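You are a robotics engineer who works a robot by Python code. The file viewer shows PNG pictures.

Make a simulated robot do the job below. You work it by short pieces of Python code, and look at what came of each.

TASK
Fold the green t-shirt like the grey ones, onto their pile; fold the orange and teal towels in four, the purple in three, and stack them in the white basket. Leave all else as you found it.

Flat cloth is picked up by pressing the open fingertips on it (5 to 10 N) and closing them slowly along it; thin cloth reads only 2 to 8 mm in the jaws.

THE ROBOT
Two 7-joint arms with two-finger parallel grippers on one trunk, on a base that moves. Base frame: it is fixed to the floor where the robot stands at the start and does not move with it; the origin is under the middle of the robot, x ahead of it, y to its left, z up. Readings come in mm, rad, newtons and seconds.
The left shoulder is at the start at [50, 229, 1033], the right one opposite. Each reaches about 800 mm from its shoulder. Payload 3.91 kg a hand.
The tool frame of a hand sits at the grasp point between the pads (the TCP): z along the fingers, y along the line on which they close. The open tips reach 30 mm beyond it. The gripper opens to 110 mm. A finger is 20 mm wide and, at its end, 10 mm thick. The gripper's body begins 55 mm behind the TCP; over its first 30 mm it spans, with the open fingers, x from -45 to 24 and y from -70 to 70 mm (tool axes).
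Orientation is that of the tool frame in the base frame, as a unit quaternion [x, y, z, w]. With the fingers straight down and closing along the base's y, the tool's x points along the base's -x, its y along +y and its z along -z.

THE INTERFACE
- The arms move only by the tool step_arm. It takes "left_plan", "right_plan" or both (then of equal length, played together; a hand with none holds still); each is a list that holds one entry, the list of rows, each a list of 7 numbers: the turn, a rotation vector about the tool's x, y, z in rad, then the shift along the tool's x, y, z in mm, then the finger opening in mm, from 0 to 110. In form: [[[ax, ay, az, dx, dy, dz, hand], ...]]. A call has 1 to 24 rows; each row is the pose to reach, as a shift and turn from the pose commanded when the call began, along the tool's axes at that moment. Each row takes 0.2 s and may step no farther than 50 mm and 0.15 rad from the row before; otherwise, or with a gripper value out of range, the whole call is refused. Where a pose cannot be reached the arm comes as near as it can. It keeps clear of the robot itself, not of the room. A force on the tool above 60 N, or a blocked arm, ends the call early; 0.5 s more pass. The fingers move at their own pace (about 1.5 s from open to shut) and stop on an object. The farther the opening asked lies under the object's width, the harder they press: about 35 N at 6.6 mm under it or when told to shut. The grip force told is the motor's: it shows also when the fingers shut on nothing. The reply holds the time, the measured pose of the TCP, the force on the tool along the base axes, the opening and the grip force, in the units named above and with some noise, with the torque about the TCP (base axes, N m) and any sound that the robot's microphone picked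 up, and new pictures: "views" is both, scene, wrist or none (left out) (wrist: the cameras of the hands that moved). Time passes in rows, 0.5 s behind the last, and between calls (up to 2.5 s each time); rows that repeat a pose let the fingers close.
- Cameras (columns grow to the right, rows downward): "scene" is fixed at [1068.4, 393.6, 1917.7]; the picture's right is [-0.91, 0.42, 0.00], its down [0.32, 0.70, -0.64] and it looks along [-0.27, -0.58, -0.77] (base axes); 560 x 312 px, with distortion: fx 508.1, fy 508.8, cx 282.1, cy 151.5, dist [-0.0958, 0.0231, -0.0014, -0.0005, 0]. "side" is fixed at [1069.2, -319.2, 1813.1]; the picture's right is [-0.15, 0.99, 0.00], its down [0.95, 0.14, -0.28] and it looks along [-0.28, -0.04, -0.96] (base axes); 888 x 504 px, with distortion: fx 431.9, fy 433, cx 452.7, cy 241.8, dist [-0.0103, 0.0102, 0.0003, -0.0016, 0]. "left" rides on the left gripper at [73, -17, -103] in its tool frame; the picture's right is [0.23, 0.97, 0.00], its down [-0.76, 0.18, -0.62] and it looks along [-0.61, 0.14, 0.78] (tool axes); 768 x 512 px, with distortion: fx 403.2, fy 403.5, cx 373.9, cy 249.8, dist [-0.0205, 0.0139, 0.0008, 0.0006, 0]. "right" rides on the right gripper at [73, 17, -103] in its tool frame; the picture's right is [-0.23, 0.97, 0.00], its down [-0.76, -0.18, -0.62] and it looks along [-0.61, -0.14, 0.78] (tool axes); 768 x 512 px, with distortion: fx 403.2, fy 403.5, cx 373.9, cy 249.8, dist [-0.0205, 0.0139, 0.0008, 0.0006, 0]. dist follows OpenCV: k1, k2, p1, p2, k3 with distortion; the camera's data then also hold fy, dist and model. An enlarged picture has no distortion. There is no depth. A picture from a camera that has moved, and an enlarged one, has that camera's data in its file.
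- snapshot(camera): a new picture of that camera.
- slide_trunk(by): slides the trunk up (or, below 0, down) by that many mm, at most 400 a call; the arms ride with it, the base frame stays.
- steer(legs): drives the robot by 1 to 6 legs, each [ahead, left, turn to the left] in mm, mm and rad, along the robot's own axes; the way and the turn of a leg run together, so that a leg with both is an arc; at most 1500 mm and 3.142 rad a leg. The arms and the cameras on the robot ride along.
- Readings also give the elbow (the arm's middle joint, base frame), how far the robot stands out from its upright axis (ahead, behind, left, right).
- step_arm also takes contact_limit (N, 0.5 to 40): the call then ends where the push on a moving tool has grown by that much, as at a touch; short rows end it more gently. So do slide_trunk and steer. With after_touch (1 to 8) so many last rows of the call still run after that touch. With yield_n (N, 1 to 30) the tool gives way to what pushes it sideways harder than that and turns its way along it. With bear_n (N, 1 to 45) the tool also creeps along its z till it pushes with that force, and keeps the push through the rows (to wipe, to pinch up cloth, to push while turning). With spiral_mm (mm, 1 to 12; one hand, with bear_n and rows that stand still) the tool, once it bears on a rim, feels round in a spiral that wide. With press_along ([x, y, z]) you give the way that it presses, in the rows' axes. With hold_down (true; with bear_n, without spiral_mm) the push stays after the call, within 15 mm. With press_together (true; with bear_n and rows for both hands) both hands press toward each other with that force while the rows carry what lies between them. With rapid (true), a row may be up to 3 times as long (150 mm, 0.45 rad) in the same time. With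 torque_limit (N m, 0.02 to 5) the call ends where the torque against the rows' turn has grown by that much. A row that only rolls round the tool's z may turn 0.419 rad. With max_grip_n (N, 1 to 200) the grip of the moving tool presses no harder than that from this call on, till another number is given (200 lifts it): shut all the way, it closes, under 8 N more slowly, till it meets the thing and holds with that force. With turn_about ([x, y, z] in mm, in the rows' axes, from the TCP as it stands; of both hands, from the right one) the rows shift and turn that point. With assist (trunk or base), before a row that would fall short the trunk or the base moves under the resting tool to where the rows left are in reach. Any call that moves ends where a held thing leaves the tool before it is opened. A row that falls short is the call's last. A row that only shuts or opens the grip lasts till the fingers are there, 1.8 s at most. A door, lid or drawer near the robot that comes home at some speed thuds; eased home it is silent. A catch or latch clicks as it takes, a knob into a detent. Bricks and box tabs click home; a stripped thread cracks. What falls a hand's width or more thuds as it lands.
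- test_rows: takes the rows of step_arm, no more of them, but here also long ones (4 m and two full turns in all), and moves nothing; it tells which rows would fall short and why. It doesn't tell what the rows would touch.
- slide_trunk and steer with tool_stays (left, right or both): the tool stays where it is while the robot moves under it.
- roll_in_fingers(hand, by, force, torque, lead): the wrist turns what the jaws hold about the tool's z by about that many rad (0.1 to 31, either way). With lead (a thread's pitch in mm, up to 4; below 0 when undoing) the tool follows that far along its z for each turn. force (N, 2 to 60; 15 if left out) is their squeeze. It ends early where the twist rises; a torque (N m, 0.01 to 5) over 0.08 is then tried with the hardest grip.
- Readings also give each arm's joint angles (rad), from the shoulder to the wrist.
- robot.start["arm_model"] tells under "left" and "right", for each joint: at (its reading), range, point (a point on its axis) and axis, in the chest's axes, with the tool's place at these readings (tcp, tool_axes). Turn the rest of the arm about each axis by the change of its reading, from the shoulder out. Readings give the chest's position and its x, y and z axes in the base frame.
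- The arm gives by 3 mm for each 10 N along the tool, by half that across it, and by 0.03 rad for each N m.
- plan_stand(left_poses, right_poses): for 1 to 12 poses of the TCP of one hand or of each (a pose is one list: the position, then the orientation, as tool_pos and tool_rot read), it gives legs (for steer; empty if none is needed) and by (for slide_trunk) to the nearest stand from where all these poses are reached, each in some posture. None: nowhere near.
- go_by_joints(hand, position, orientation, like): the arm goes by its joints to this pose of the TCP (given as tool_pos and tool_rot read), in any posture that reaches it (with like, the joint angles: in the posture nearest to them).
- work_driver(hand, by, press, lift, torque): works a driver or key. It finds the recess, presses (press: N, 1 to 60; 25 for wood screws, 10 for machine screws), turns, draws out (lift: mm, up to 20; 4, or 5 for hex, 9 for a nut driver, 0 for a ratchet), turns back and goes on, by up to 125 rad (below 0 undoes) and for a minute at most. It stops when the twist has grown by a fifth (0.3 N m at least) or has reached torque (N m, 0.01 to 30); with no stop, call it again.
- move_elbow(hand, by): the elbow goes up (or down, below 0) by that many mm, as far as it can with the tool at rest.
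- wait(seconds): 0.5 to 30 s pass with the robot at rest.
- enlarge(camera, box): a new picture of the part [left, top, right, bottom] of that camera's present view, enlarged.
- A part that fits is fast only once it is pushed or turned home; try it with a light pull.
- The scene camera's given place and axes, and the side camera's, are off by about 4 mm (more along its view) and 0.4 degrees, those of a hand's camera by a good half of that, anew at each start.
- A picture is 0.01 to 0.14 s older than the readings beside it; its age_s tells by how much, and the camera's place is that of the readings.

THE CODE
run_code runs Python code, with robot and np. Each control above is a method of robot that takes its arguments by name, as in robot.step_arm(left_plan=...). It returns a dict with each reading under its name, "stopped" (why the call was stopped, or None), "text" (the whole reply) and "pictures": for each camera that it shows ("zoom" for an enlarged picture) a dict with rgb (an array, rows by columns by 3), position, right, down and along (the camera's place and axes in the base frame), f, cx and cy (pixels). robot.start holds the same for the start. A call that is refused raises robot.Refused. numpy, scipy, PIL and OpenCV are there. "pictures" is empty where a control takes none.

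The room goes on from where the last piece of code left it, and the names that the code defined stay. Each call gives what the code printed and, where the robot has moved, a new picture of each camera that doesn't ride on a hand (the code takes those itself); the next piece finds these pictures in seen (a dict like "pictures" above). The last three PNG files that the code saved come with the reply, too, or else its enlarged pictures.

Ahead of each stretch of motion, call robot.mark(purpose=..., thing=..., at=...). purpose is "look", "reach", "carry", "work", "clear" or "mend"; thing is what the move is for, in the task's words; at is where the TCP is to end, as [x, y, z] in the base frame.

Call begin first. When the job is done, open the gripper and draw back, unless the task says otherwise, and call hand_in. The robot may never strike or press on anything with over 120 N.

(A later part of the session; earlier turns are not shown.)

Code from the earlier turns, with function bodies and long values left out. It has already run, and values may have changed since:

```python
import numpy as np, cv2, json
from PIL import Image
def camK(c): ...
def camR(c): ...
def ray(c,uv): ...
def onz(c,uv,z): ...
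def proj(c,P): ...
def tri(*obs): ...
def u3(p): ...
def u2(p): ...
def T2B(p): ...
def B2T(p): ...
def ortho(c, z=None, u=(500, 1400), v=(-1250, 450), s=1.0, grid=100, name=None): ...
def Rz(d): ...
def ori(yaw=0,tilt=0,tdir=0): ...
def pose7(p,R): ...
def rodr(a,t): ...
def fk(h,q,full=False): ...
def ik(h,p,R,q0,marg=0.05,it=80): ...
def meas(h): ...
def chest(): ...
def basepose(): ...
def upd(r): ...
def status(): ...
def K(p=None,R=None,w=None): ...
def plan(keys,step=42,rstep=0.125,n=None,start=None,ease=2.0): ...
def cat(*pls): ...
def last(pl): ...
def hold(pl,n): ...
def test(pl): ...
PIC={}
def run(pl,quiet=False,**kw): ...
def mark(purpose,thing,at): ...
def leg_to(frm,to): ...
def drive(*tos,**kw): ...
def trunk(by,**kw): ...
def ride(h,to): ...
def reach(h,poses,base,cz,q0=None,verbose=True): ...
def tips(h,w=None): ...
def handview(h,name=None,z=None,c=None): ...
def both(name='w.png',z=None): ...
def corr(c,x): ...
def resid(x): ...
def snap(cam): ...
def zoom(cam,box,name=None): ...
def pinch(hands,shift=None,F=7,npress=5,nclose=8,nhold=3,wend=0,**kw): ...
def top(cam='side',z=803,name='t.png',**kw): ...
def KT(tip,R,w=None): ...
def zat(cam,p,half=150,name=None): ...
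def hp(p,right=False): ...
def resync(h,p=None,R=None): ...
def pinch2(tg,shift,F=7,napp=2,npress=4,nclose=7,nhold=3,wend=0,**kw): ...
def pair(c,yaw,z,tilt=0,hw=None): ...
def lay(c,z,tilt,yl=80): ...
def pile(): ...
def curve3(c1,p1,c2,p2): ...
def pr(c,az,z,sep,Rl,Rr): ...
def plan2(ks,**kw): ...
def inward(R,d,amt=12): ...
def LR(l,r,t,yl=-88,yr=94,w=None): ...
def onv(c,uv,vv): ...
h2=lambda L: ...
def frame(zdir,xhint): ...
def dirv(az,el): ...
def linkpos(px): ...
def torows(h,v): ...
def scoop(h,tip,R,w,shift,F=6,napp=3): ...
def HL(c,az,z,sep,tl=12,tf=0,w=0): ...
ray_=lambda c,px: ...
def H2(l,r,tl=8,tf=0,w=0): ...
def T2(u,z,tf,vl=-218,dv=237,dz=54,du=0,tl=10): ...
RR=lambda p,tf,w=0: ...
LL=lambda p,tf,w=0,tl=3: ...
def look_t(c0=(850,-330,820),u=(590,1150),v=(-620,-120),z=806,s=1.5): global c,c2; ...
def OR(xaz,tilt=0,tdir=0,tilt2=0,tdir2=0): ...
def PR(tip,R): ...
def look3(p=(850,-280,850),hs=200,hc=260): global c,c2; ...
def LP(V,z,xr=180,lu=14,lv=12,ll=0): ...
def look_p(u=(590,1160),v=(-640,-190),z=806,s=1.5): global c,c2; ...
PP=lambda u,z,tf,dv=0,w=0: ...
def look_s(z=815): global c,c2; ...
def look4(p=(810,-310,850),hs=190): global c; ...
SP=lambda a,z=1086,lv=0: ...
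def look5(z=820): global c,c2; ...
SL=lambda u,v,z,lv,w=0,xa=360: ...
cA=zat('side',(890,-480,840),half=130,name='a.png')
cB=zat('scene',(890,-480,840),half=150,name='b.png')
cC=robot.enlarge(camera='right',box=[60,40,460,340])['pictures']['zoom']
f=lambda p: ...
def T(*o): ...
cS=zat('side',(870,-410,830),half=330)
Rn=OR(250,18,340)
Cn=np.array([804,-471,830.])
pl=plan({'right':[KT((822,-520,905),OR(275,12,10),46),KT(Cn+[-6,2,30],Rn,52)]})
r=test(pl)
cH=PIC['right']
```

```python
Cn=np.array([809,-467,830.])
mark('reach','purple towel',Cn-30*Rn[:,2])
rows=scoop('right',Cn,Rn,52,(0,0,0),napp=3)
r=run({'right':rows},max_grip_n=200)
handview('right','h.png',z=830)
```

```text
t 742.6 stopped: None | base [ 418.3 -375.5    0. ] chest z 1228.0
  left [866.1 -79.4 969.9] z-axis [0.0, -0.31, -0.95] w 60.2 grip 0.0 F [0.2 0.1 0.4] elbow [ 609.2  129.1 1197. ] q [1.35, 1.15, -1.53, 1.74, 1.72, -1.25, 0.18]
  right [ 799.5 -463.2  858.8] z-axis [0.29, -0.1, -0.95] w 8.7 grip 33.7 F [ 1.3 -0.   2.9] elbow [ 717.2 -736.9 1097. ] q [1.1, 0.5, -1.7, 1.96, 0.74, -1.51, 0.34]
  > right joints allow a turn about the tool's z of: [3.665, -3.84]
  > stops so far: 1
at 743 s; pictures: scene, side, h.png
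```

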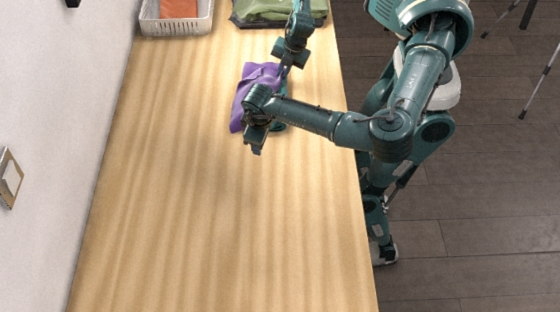

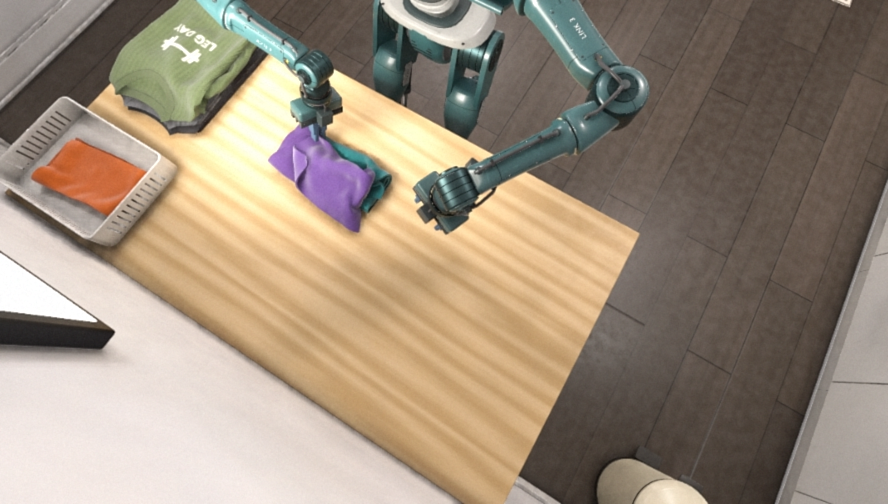

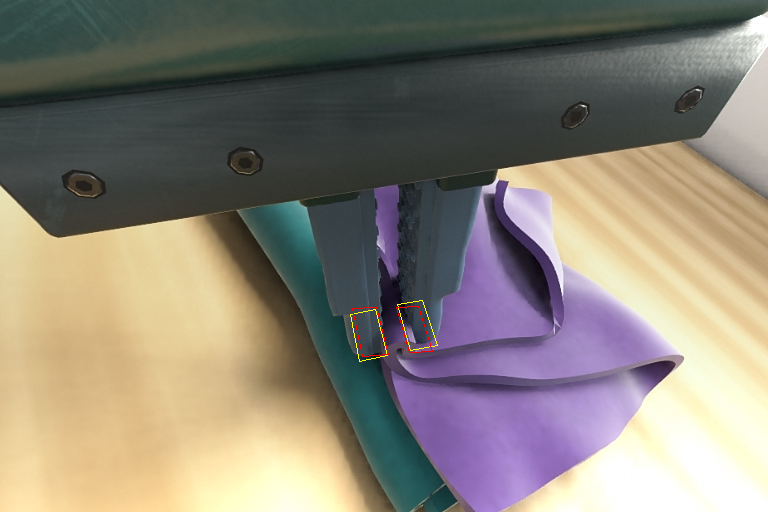

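```python
mark('work','purple towel',Cn+[2,-12,18]-30*Rn[:,2])
r=run(plan({'right':[KT(Cn+[2,-12,18],Rn,0)]},n=3),max_grip_n=200)
handview('right','h.png',z=830)
z=robot.enlarge(camera='right',box=[250,40,490,200])['pictures']['zoom']; Image.fromarray(np.ascontiguousarray(z['rgb'][::-1,::-1])).save('c.png')
c=zat('side',(850,-450,830),half=200,name='z.png')
```

```text
t 743.7 stopped: None | base [ 418.3 -375.4    0. ] chest z 1228.7
  left [866.2 -79.2 969.7] z-axis [0.0, -0.31, -0.95] w 60.2 grip 0.0 F [0.1 0.2 0.4] elbow [ 609.2  129.1 1197. ] q [1.34, 1.15, -1.53, 1.74, 1.72, -1.25, 0.18]
  right [ 802.  -474.6  876. ] z-axis [0.28, -0.1, -0.95] w 7.8 grip 31.3 F [0.2 0.9 0.2] elbow [ 717.  -749.  1110.9] q [1.14, 0.55, -1.7, 2.01, 0.79, -1.52, 0.33]
  > right joints allow a turn about the tool's z of: [3.665, -3.84]
  > stops so far: 1
at 744 s; pictures: scene, side, h.png, c.png, z.png
```

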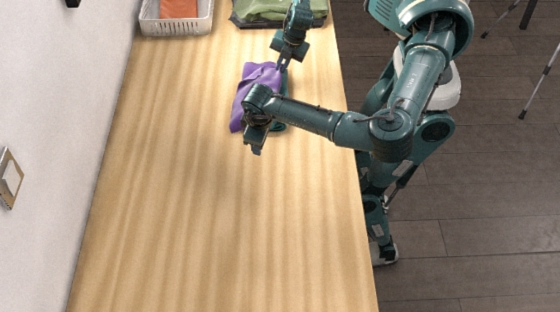

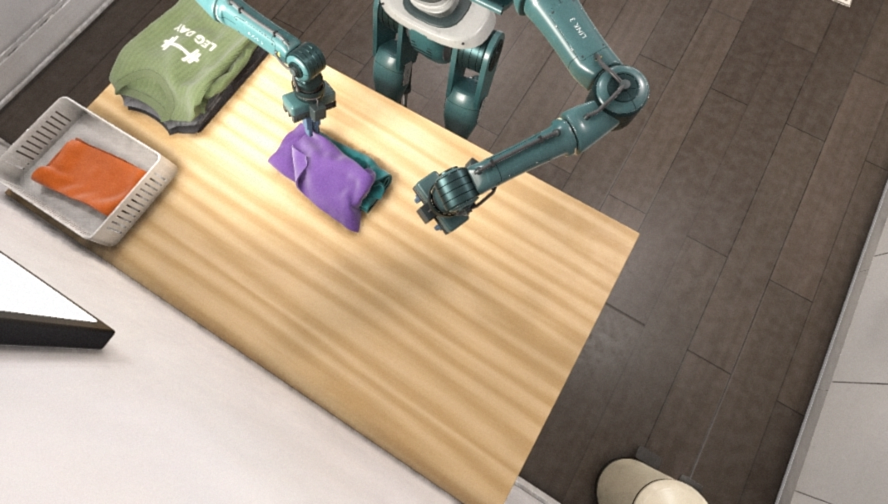

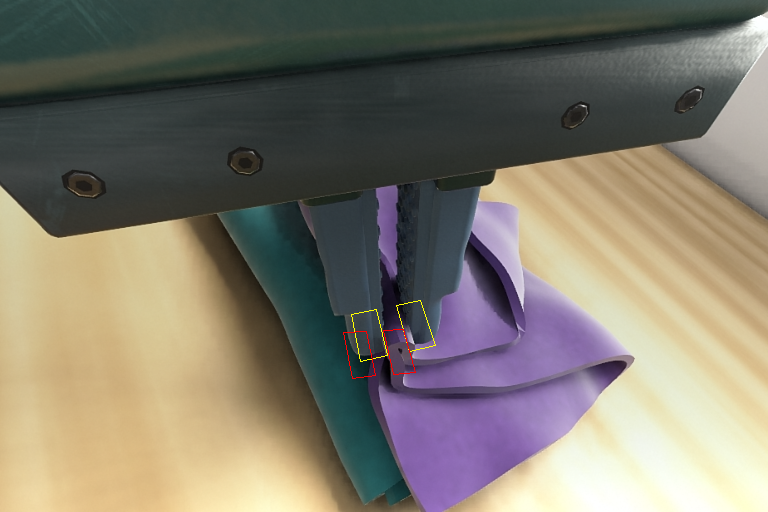

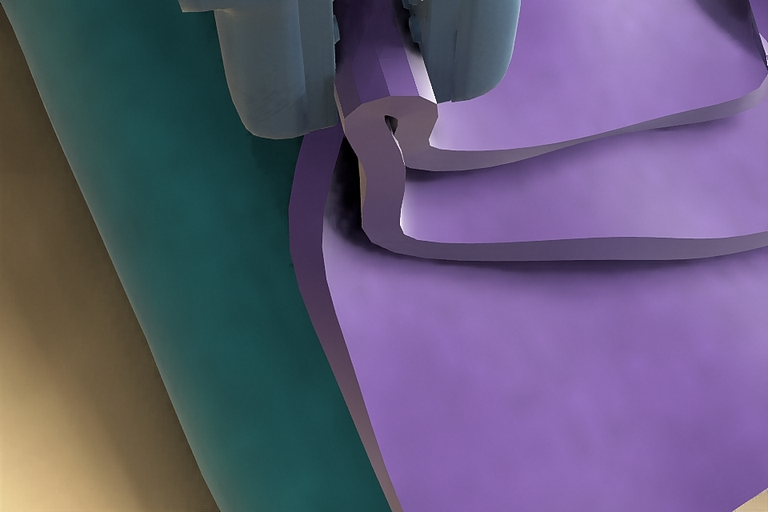

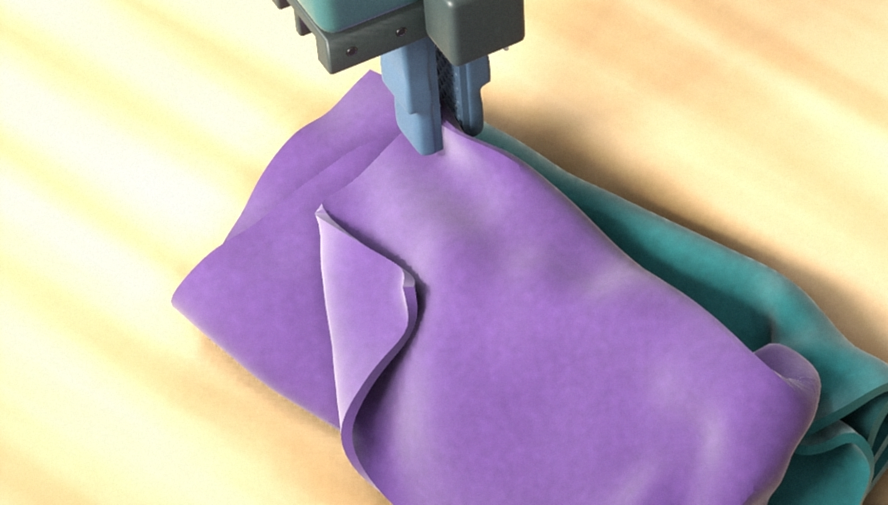

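```python
cH=PIC['right']; im=np.ascontiguousarray(z['rgb']).copy()
for P in ((805,-537,827),(807,-520,826),(808,-500,826),(811,-480,826),(812,-460,826),(812,-440,826)):
    uv=proj(z,T2B(P)); print(P,np.round(f(np.ravel(uv))), np.round(f(np.ravel(proj(cH,T2B(P))))))
for P in ((808,-500,835),(808,-490,842)):
    uv=proj(z,T2B(P)); print(P,np.round(f(np.ravel(uv))))
c2=zat('scene',(815,-480,835),half=110,name='b.png')
zl=robot.snapshot(camera='left')['pictures']['left']; Image.fromarray(np.ascontiguousarray(zl['rgb'][::-1,::-1])).save('l.png')
c=zat('side',(815,-480,835),half=90,name='z.png')
```

```text
(805, -537, 827) [563. 621.] [453. 505.]
(807, -520, 826) [482. 463.] [428. 456.]
(808, -500, 826) [395. 303.] [401. 407.]
(811, -480, 826) [330. 156.] [380. 360.]
(812, -460, 826) [260.  31.] [358. 321.]
(812, -440, 826) [192. -79.] [337. 286.]
(808, -500, 835) [419. 273.]
(808, -490, 842) [391. 172.]
at 744 s; pictures: b.png, l.png, z.png
```

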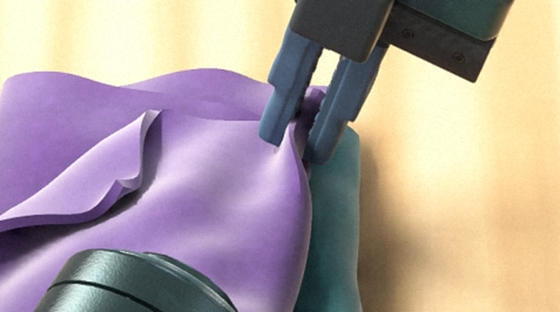

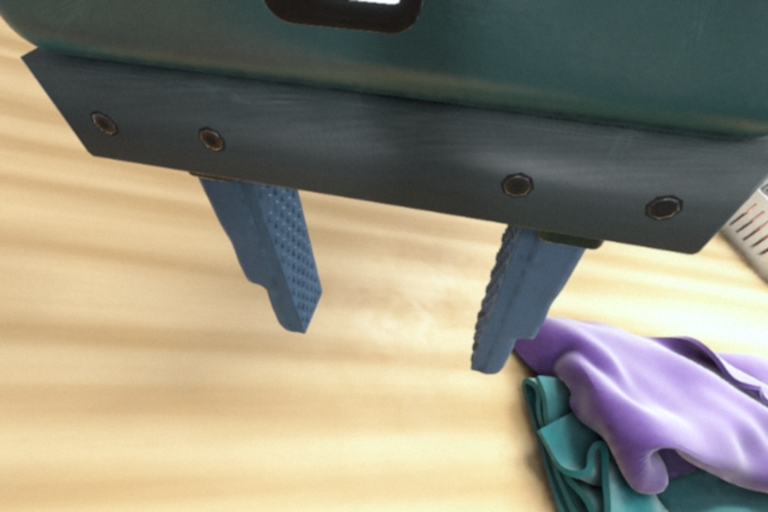

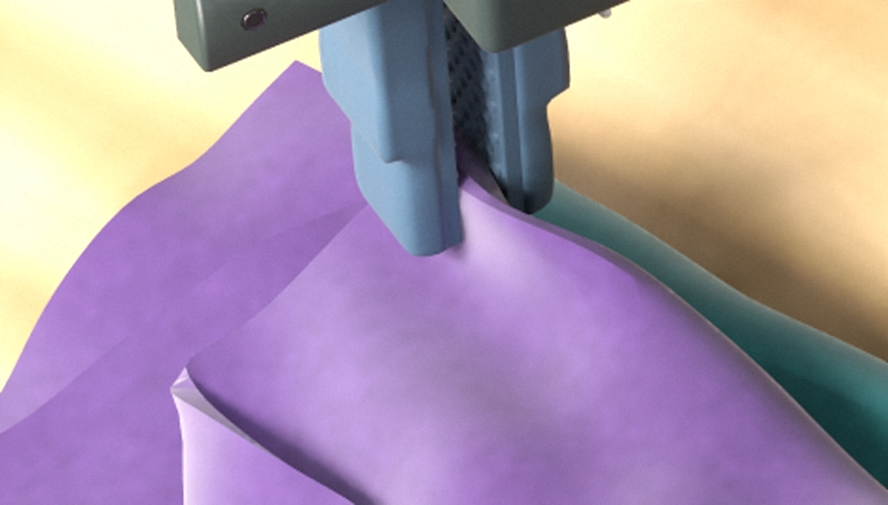

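```python
print('bottom corner now',T((c,(296,62)),(cH,hp((422,511)))))
print(np.round(B2T(onz(c,(296,62),824))),np.round(B2T(onz(cS,(358,104),824))))
z2=robot.enlarge(camera='right',box=[340,115,430,175])['pictures']['zoom']
im=np.ascontiguousarray(z2['rgb'][::-1,::-1]).astype(float); im=(255*(im/255)**0.6).astype(np.uint8); Image.fromarray(im).save('c.png')
c3=zat('scene',(810,-480,840),half=60,name='b.png')
```

```text
bottom corner now (array([ 795., -533.,  826.]), [0.1, 0.1])
[ 794. -535.  824.] [ 805. -537.  824.]
at 744 s; pictures: c.png, b.png
```

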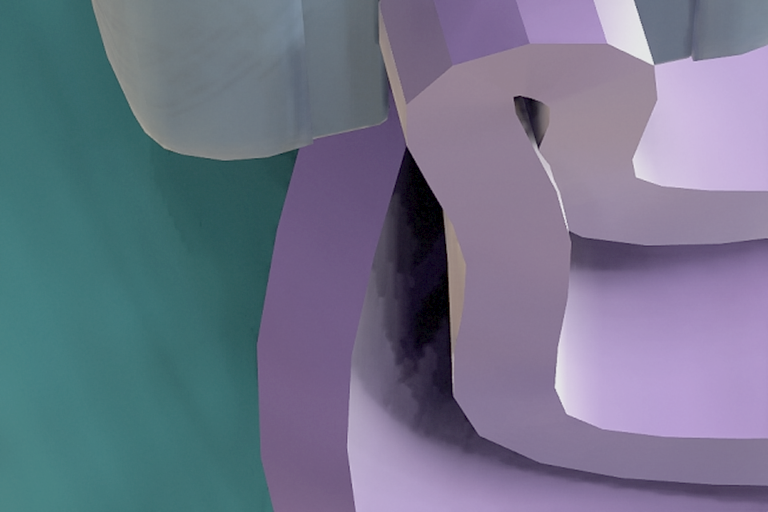

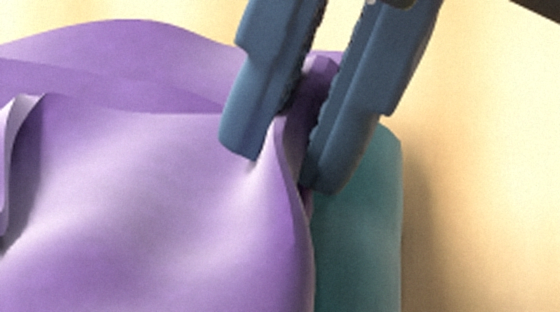

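```python
mark('work','purple towel',np.array([812,-522,836.])-30*Rn[:,2])
r=run(plan({'right':[KT((811,-501,850),Rn,0)]},n=3),max_grip_n=200)
handview('right','h.png',z=830)
c=zat('side',(870,-410,830),half=330,name='z.png')
```

```text
t 744.6 stopped: None | base [ 418.2 -375.4    0. ] chest z 1228.7
  left [866.2 -79.3 969.9] z-axis [0.0, -0.31, -0.95] w 60.2 grip 0.1 F [0.1 0.1 0.4] elbow [ 609.2  129.1 1197. ] q [1.34, 1.15, -1.53, 1.74, 1.72, -1.25, 0.18]
  right [ 802.  -497.1  878.1] z-axis [0.28, -0.1, -0.95] w 7.8 grip 31.9 F [0.2 0.8 0.5] elbow [ 705.9 -769.8 1117.1] q [1.14, 0.62, -1.7, 2.05, 0.78, -1.5, 0.3]
  > right joints allow a turn about the tool's z of: [3.84, -3.84]
  > stops so far: 1
at 745 s; pictures: scene, side, h.png, z.png
```

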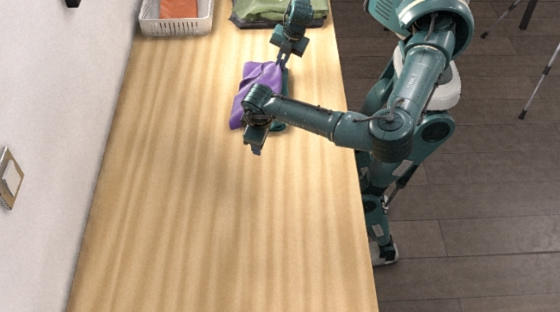

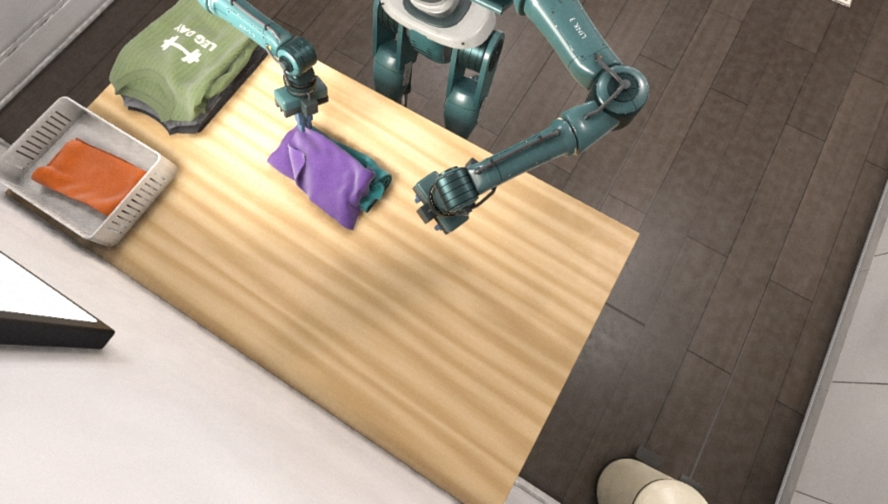

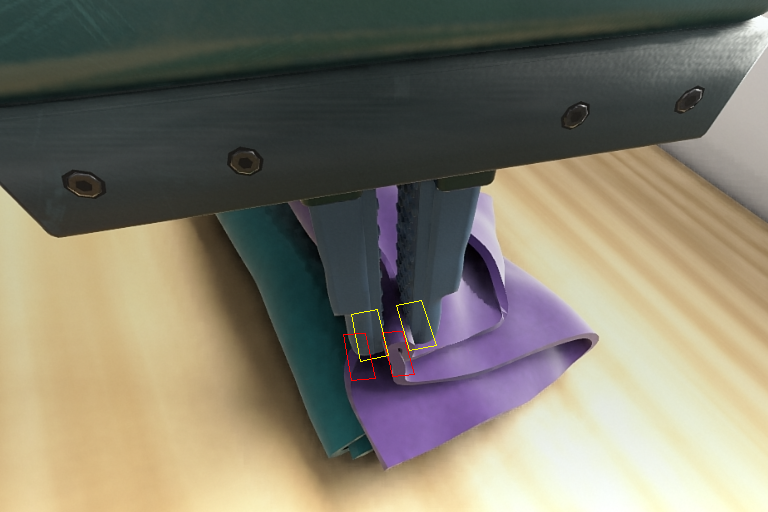

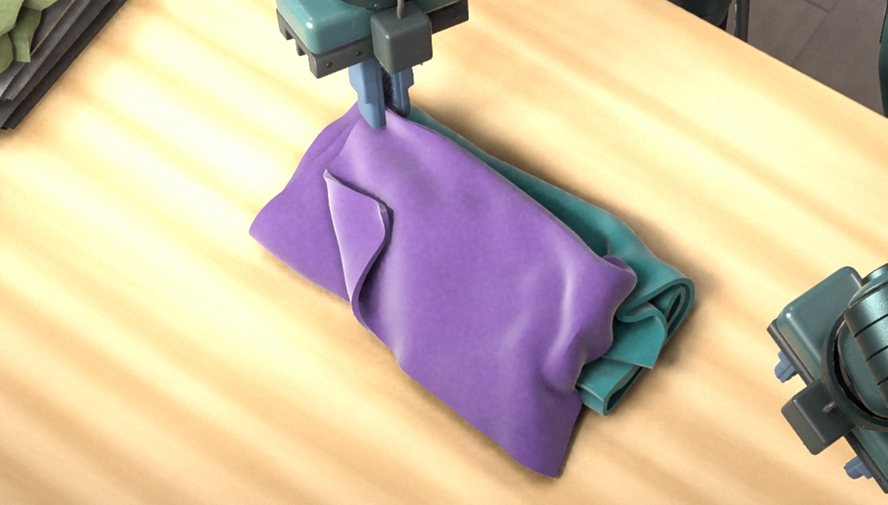

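```python
E=np.array([809,-523,836.])
pl=plan({'right':[KT((810,-518,847),Rn,0),KT(E,Rn,0)]},n=4)
p=pl['right'][-1][0]
pl=cat(pl,{'right':[(p,Rn,26),(p,Rn,26)]})
run(pl,quiet=True,max_grip_n=200)
mark('clear','purple towel',(835,-520,940))
Rd=OR(225,0,0)
run(plan({'right':[KT(E+[-6,0,35],Rn,28),KT((835,-520,915),OR(235,6,340),50)]}))
look5()
```

```text
t 748.1 stopped: None | base [ 418.3 -375.4    0. ] chest z 1228.8
  left [866.2 -79.3 969.8] z-axis [0.0, -0.31, -0.95] w 60.2 grip 0.1 F [0.  0.  0.3] elbow [ 609.2  129.1 1197. ] q [1.34, 1.15, -1.53, 1.74, 1.72, -1.25, 0.18]
  right [ 832.  -518.1  944.6] z-axis [0.09, -0.03, -1.0] w 50.8 grip 0.0 F [-0.2  0.2  0.4] elbow [ 703.  -791.6 1149.8] q [1.24, 0.71, -1.5, 1.97, 1.18, -1.54, 0.3]
  > right joints allow a turn about the tool's z of: [2.967, -3.316]
  > stops so far: 1
at 748 s; pictures: scene, side, z.png, t.png, w.png
```

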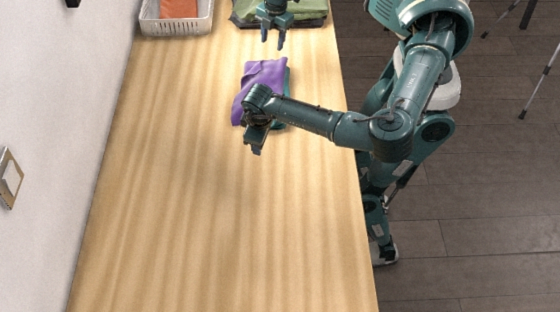

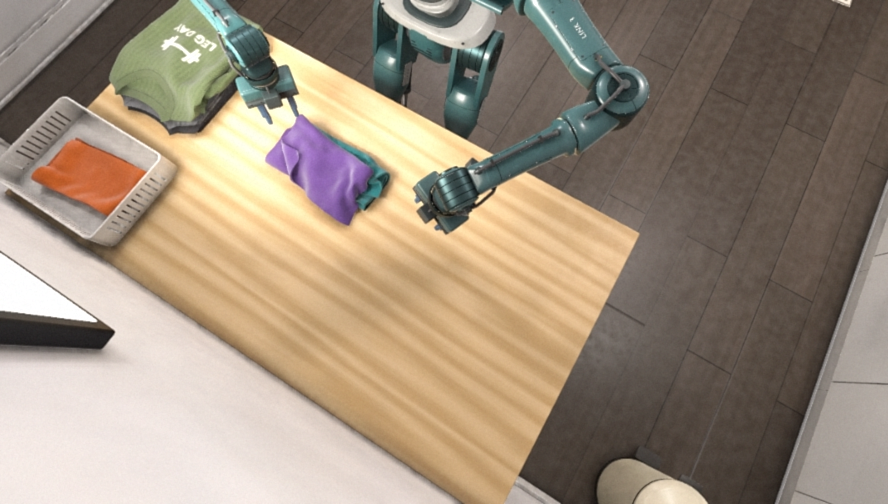

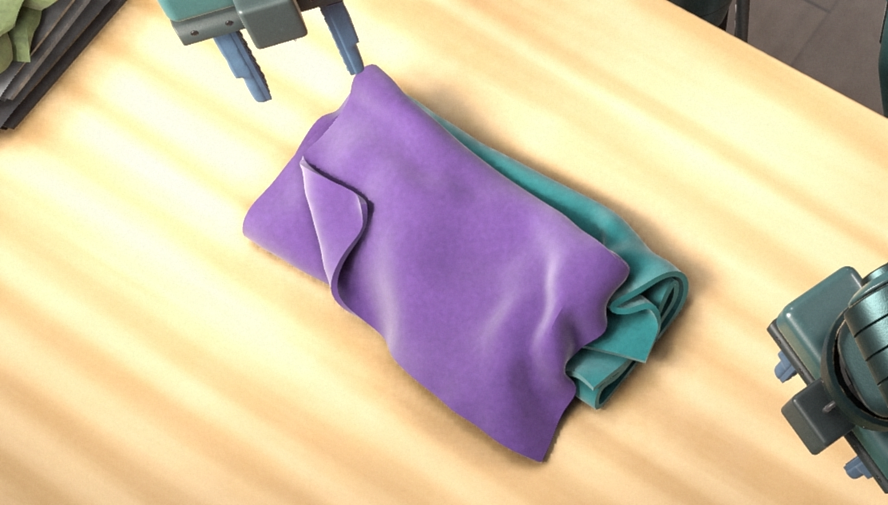

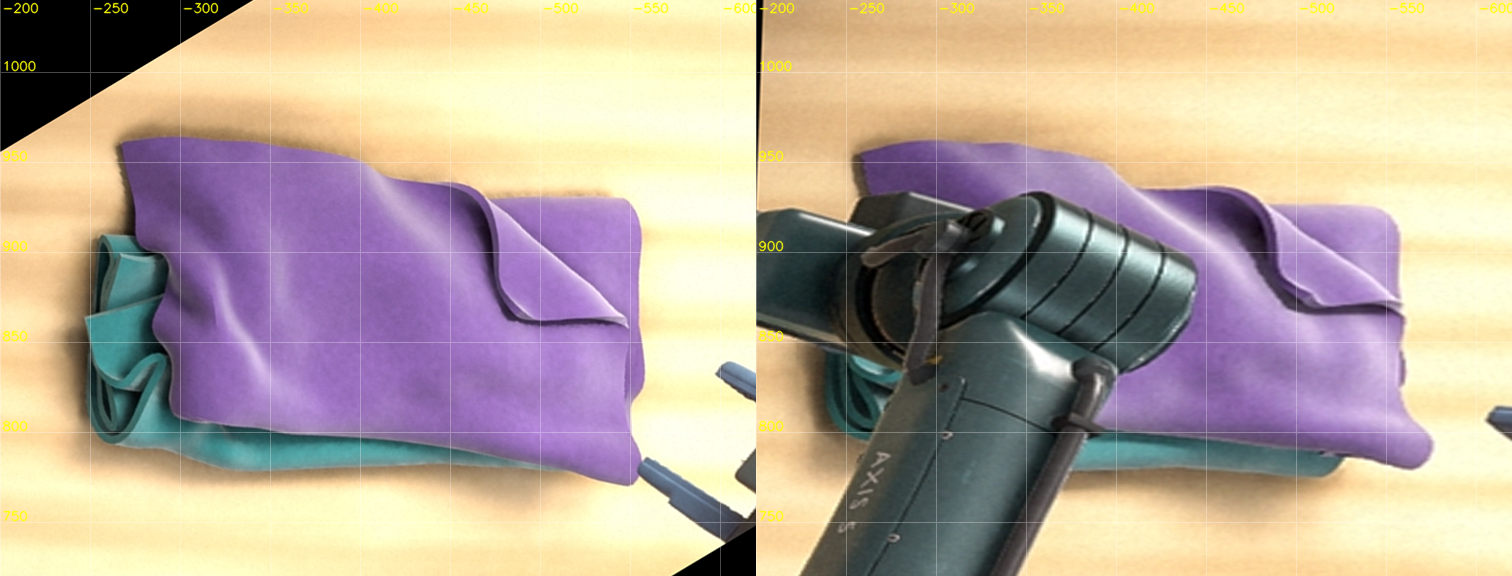

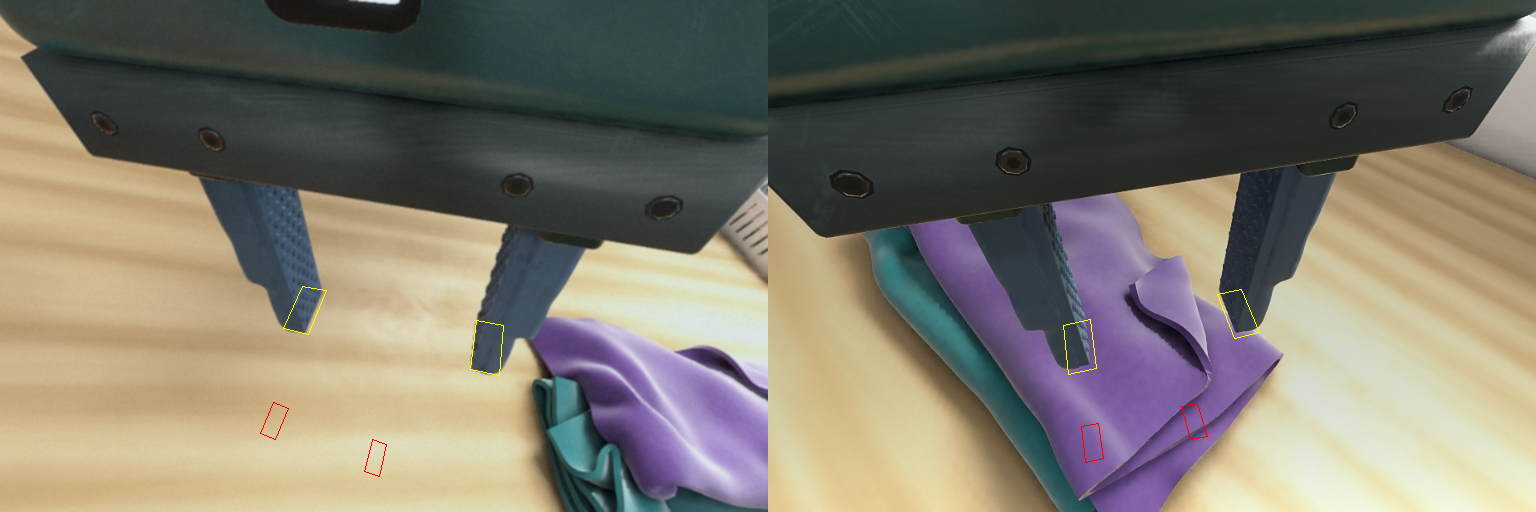

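```python
cA=zat('side',(885,-500,840),half=130,name='a.png'); cB=zat('scene',(885,-500,840),half=120,name='b.png')
cC=robot.enlarge(camera='right',box=[200,60,500,260])['pictures']['zoom']
Image.fromarray(np.ascontiguousarray(cC['rgb'][::-1,::-1])).save('c.png')
```

```text
at 748 s; pictures: a.png, b.png, c.png
```

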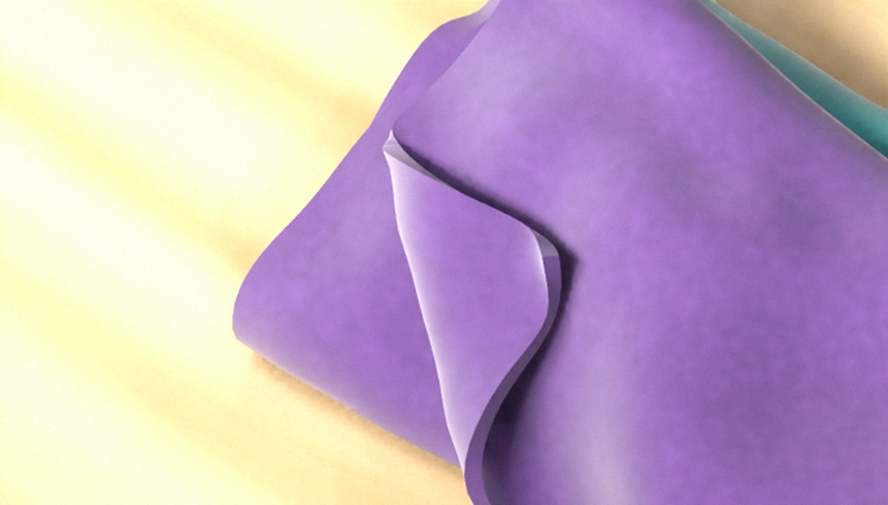

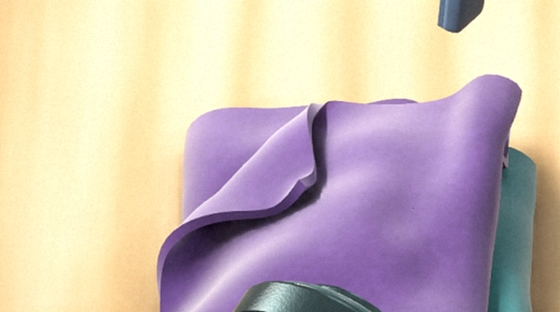

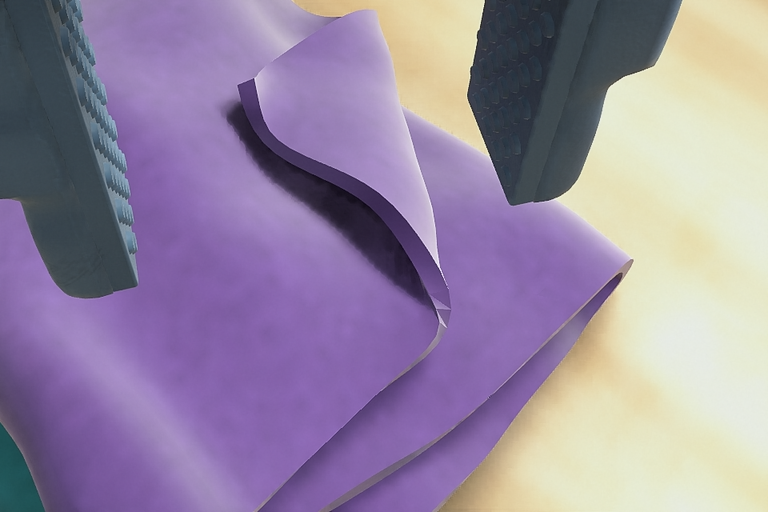

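```python
print('tip lower',T((cA,(559,256)),(cC,f((238,85)))))
print('tip upper',T((cA,(543,256)),(cB,(300,180)),(cC,f((254,78)))))
print('fold end R',T((cA,(386,147)),(cB,(316,104)),(cC,f((447,305)))))
print('far corner mid',T((cA,(235,325)),(cC,f((630,262)))))
print('far fold end', np.round(B2T(onz(cC,f((372,14)),830))), np.round(B2T(onz(cA,(470,490),830))))
```

```text
tip lower (array([ 874., -464.,  856.]), [0.4, 0.4])
tip upper (array([ 876., -466.,  857.]), [0.4, 1.8, 1.4])
fold end R (array([ 869., -531.,  844.]), [0.4, 1.3, 1.6])
far corner mid (array([ 927., -552.,  816.]), [1.0, 1.0])
far fold end [ 934. -459.  830.] [ 935. -459.  830.]
at 748 s; pictures: none, as the robot has not moved
```

```python
Rb_=OR(228,12,318)
mark('work','purple towel',(950,-535,865))
dd=dirv(318,0); t0=np.array([875,-466,848.])
pl=plan({'right':[KT((838,-445,885),Rb_,14),KT(t0-26*dd+[0,0,1],Rb_,0)]})
pl2=plan({'right':[KT(t0,Rb_,0),KT(t0+40*dd+[0,0,-1],Rb_,0),KT(t0+70*dd+[0,0,-11],Rb_,0),KT(t0+100*dd+[0,0,-18],Rb_,0)]},step=22,start=last(pl))
pl=cat(pl,pl2)
r=test(pl)
if 'every row' in r['text']:
    run(pl,quiet=True)
    mark('clear','purple towel',(900,-680,1000))
    run(plan({'right':[KT(t0+112*dd+[0,0,25],Rb_,0),KT((900,-660,960),OR(240,6,318),0)]}))
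    look5()
```

```text
test(14 rows): every row is in reach
t 753.0 stopped: None | base [ 418.1 -375.5    0. ] chest z 1228.7
  left [866.  -79.3 969.8] z-axis [0.0, -0.31, -0.95] w 60.2 grip 0.1 F [0.1 0.1 0.3] elbow [ 609.2  129.1 1197. ] q [1.34, 1.15, -1.53, 1.74, 1.72, -1.25, 0.18]
  right [ 898.3 -657.7  989.2] z-axis [0.07, -0.07, -1.0] w 0.0 grip 27.4 F [-0.2  0.4  0.4] elbow [ 661.  -846.1 1191. ] q [1.36, 0.96, -1.46, 1.75, 1.35, -1.53, -0.25]
  > right joints allow a turn about the tool's z of: [3.316, -2.793]
  > stops so far: 1
at 753 s; pictures: scene, side, z.png, t.png, w.png
```

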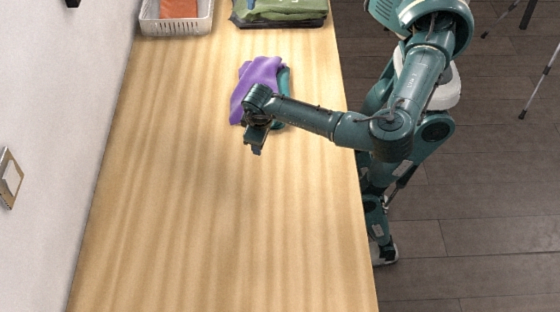

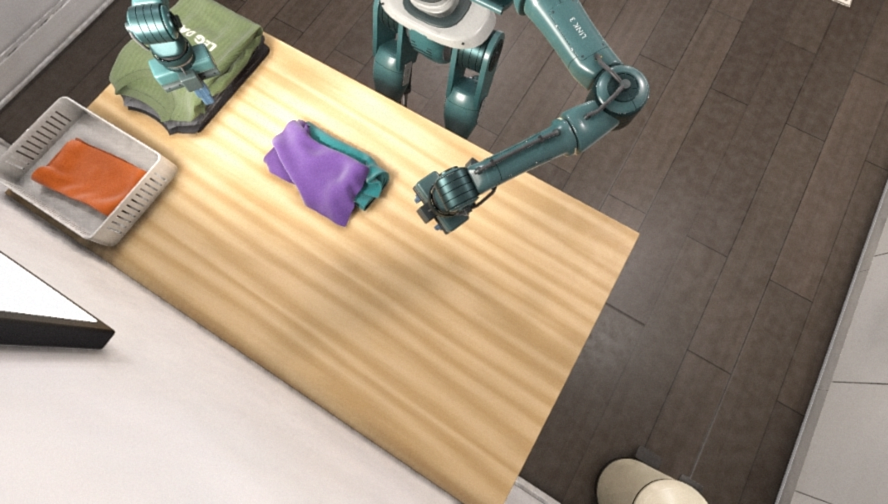

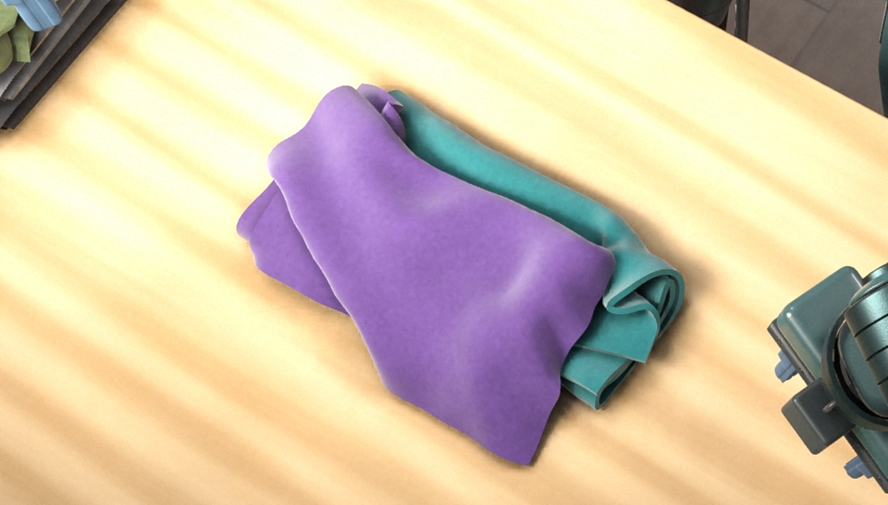

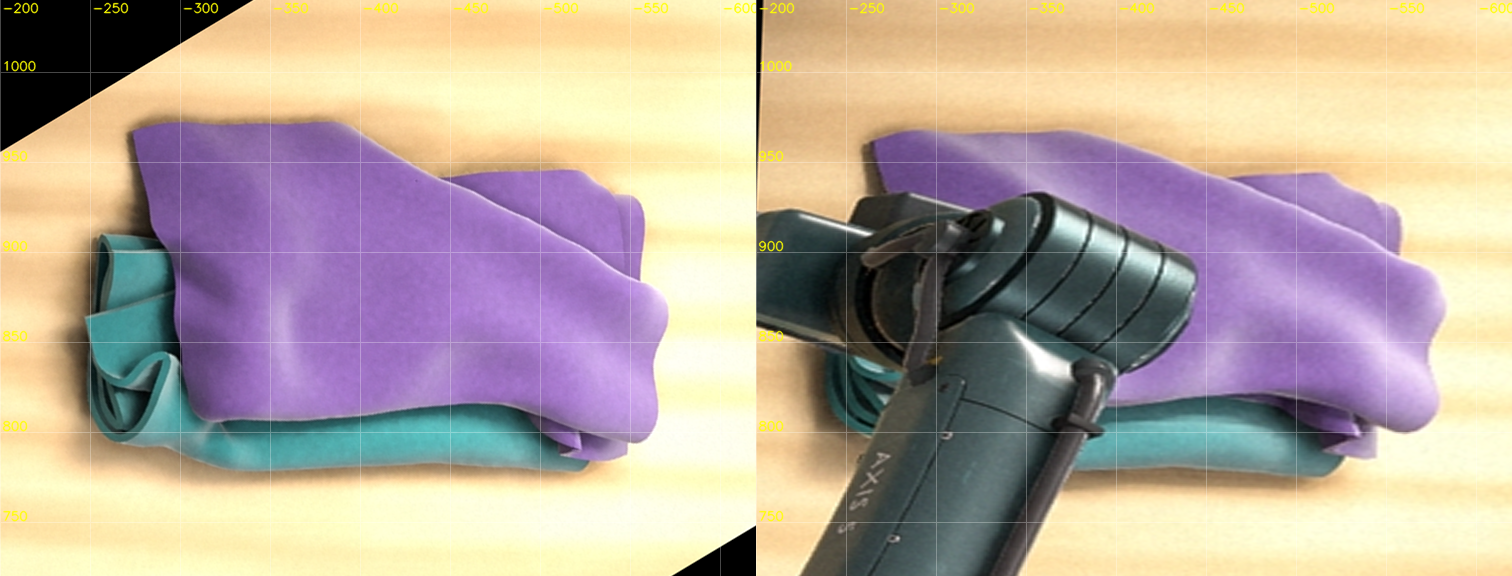

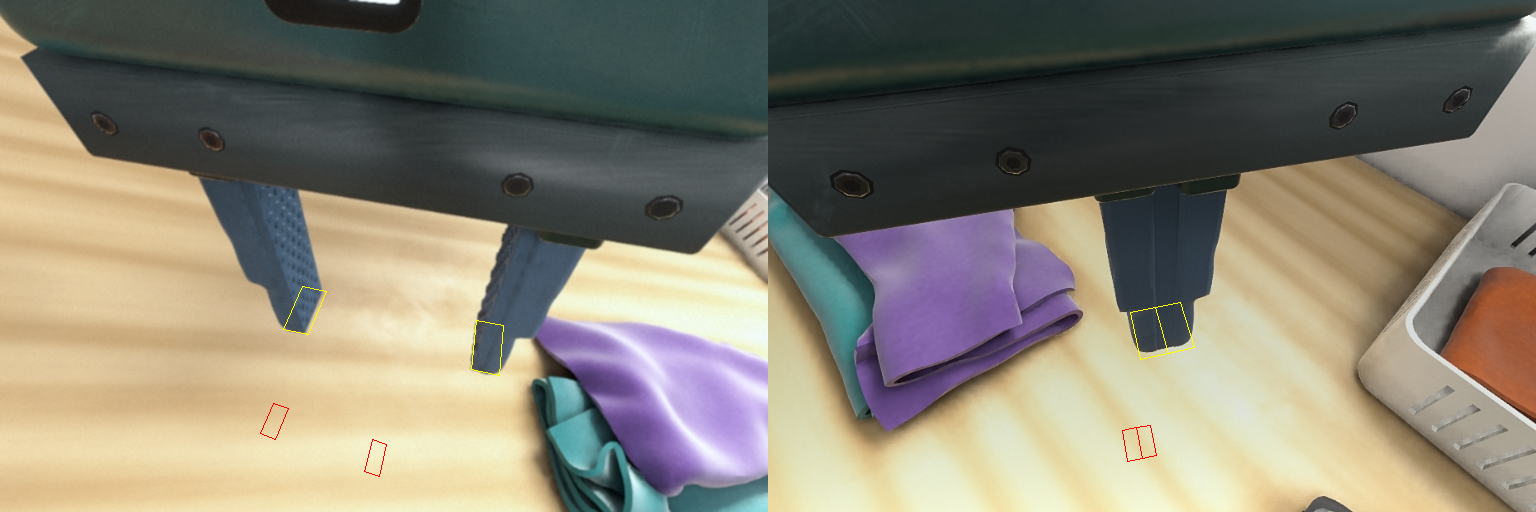

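```python
cA=zat('side',(870,-510,830),half=170,name='a.png'); cB=zat('scene',(870,-510,830),half=130,name='b.png')
cC=robot.enlarge(camera='right',box=[400,70,768,315])['pictures']['zoom']
Image.fromarray(np.ascontiguousarray(cC['rgb'][::-1,::-1])).resize((1152,768),Image.LANCZOS).save('c.png')
```

```text
at 753 s; pictures: a.png, b.png, c.png
```

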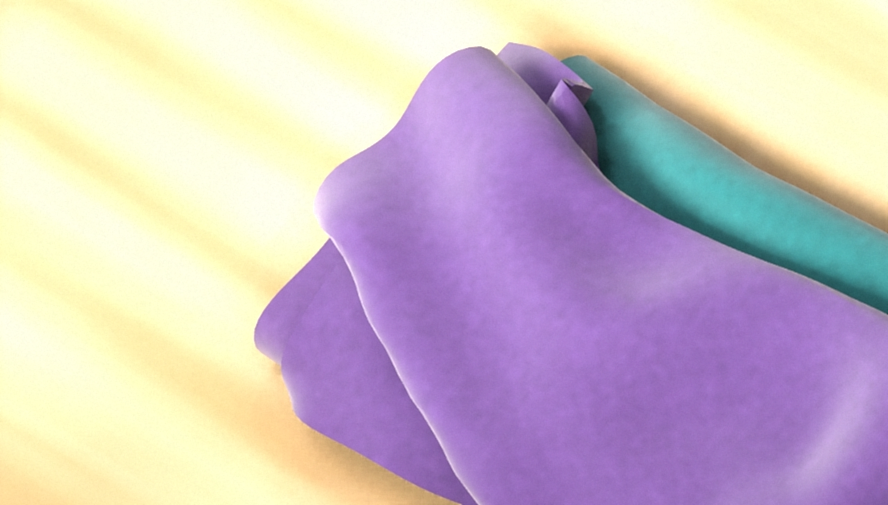

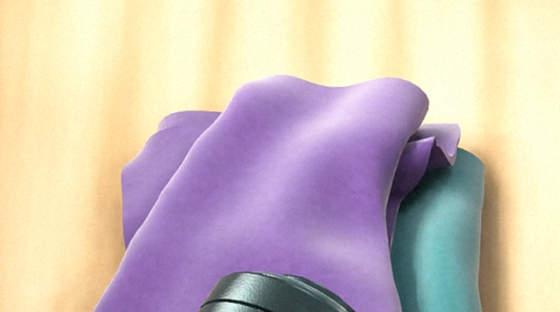

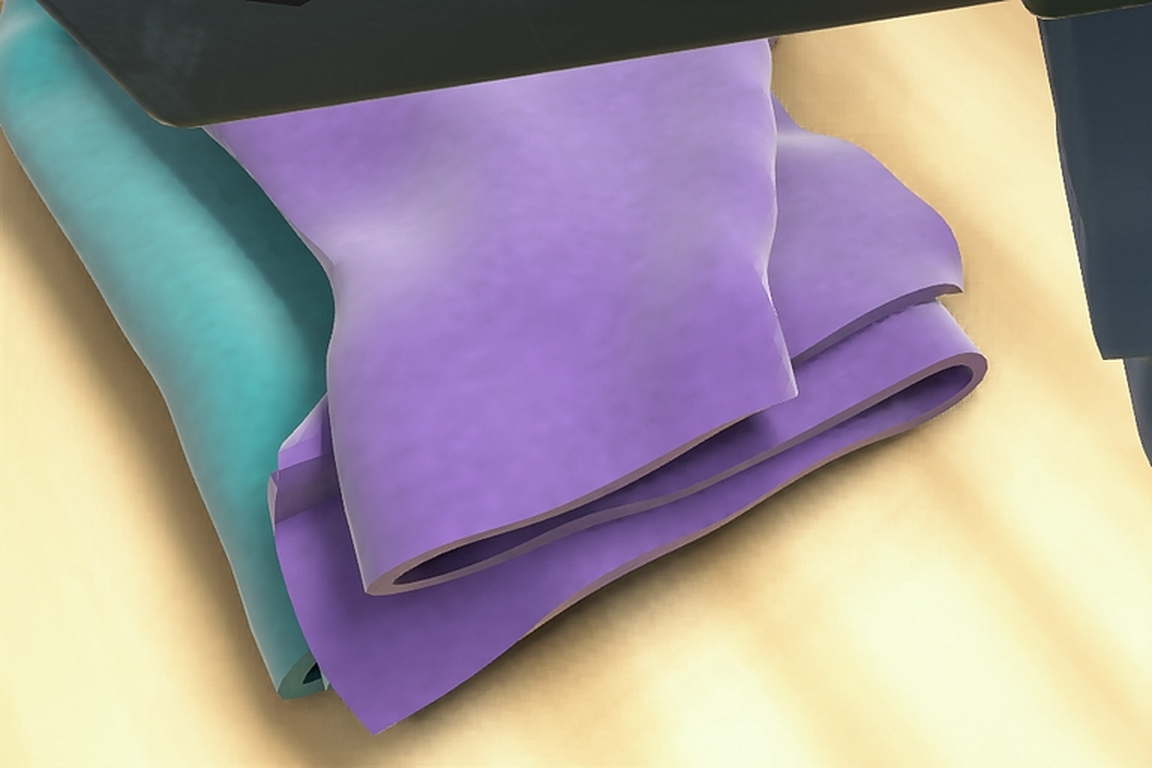

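```python
g=lambda p:f((p[0]/1.5,p[1]/1.5))
print('N',T((cA,(478,48)),(cB,(420,90)),(cC,g((368,592)))))
print('A',T((cA,(322,192)),(cB,(258,80)),(cC,g((796,397)))))
print('P3',T((cA,(283,368)),(cB,(150,140)),(cC,g((961,288)))))
print('P3b',T((cA,(297,416)),(cB,(122,172)),(cC,g((950,225)))))
print('F',T((cA,(255,340)),(cB,(165,117)),(cC,g((985,362)))))
print('bottom corner',T((cA,(511,43)),(cB,(458,125)),(cC,g((375,735)))))
print('wrinkle',T((cA,(563,81)),(cB,(434,137)),(cC,g((280,448)))),T((cA,(592,89)),(cB,(452,163)),(cC,g((272,520)))))
print('teal corner',T((cA,(577,57)),(cB,(478,155)),(cC,g((280,693)))))
cD=robot.enlarge(camera='right',box=[440,130,560,210])['pictures']['zoom']
im=np.ascontiguousarray(cD['rgb'][::-1,::-1]).astype(float); Image.fromarray((255*(im/255)**0.8).astype(np.uint8)).save('c.png')
cE=zat('scene',(920,-480,830),half=90,name='b.png')
```

```text
N (array([ 802., -541.,  843.]), [0.9, 1.8, 2.6])
A (array([ 879., -553.,  842.]), [3.2, 0.7, 3.3])
P3 (array([ 933., -539.,  819.]), [0.4, 1.8, 2.1])
P3b (array([ 945., -521.,  818.]), [2.5, 2.4, 0.8])
F (array([ 927., -558.,  815.]), [1.9, 2.5, 1.1])
bottom corner (array([ 785., -551.,  813.]), [0.4, 0.4, 0.8])
wrinkle (array([ 799., -503.,  847.]), [0.9, 0.7, 0.4]) (array([ 790., -505.,  829.]), [1.0, 0.2, 1.2])
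teal corner (array([ 776., -530.,  811.]), [1.7, 1.3, 2.3])
at 753 s; pictures: c.png, b.png
```

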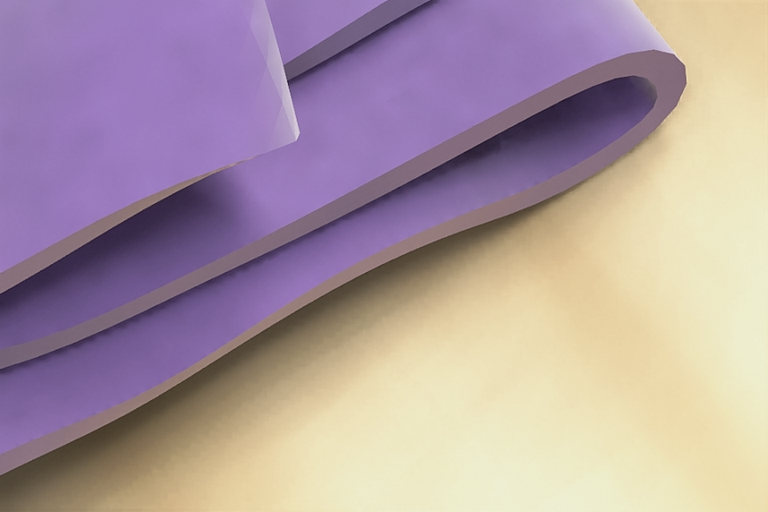

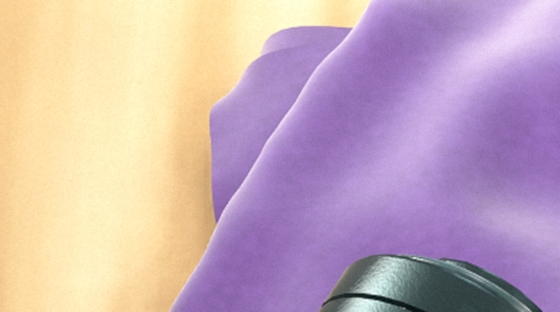

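```python
Rv=OR(255,0,0)
mark('mend','purple towel',(966,-520,836))
pl=plan({'right':[KT((915,-545,880),Rv,0),KT((922,-517,840),Rv,0)]})
pl2=plan({'right':[KT((923,-516,818),Rv,0),KT((943,-518,811),Rv,0),KT((966,-520,805.5),Rv,0)]},step=14,start=last(pl),ease=1)
pl=cat(pl,pl2)
r=test(pl)
if 'every row' in r['text']:
    run(pl)
    handview('right','h.png')
    c=zat('side',(870,-410,830),half=330,name='z.png')
```

```text
test(13 rows): every row is in reach
t 756.1 stopped: None | base [ 417.1 -375.3    0. ] chest z 1229.0
  left [865.4 -79.1 970.1] z-axis [0.0, -0.31, -0.95] w 60.2 grip 0.1 F [0.1 0.2 0.3] elbow [ 609.2  129.1 1197. ] q [1.34, 1.15, -1.53, 1.74, 1.72, -1.25, 0.18]
  right [ 964.6 -517.8  838.8] z-axis [-0.01, 0.0, -1.0] w 0.0 grip 27.6 F [-3.8  0.6 10.7] elbow [ 741.1 -697.9 1113. ] q [1.17, 0.37, -1.53, 1.07, 1.29, -1.31, -0.58]
  > right joints allow a turn about the tool's z of: [3.665, -2.443]
  > stops so far: 1
at 756 s; pictures: scene, side, h.png, z.png
```

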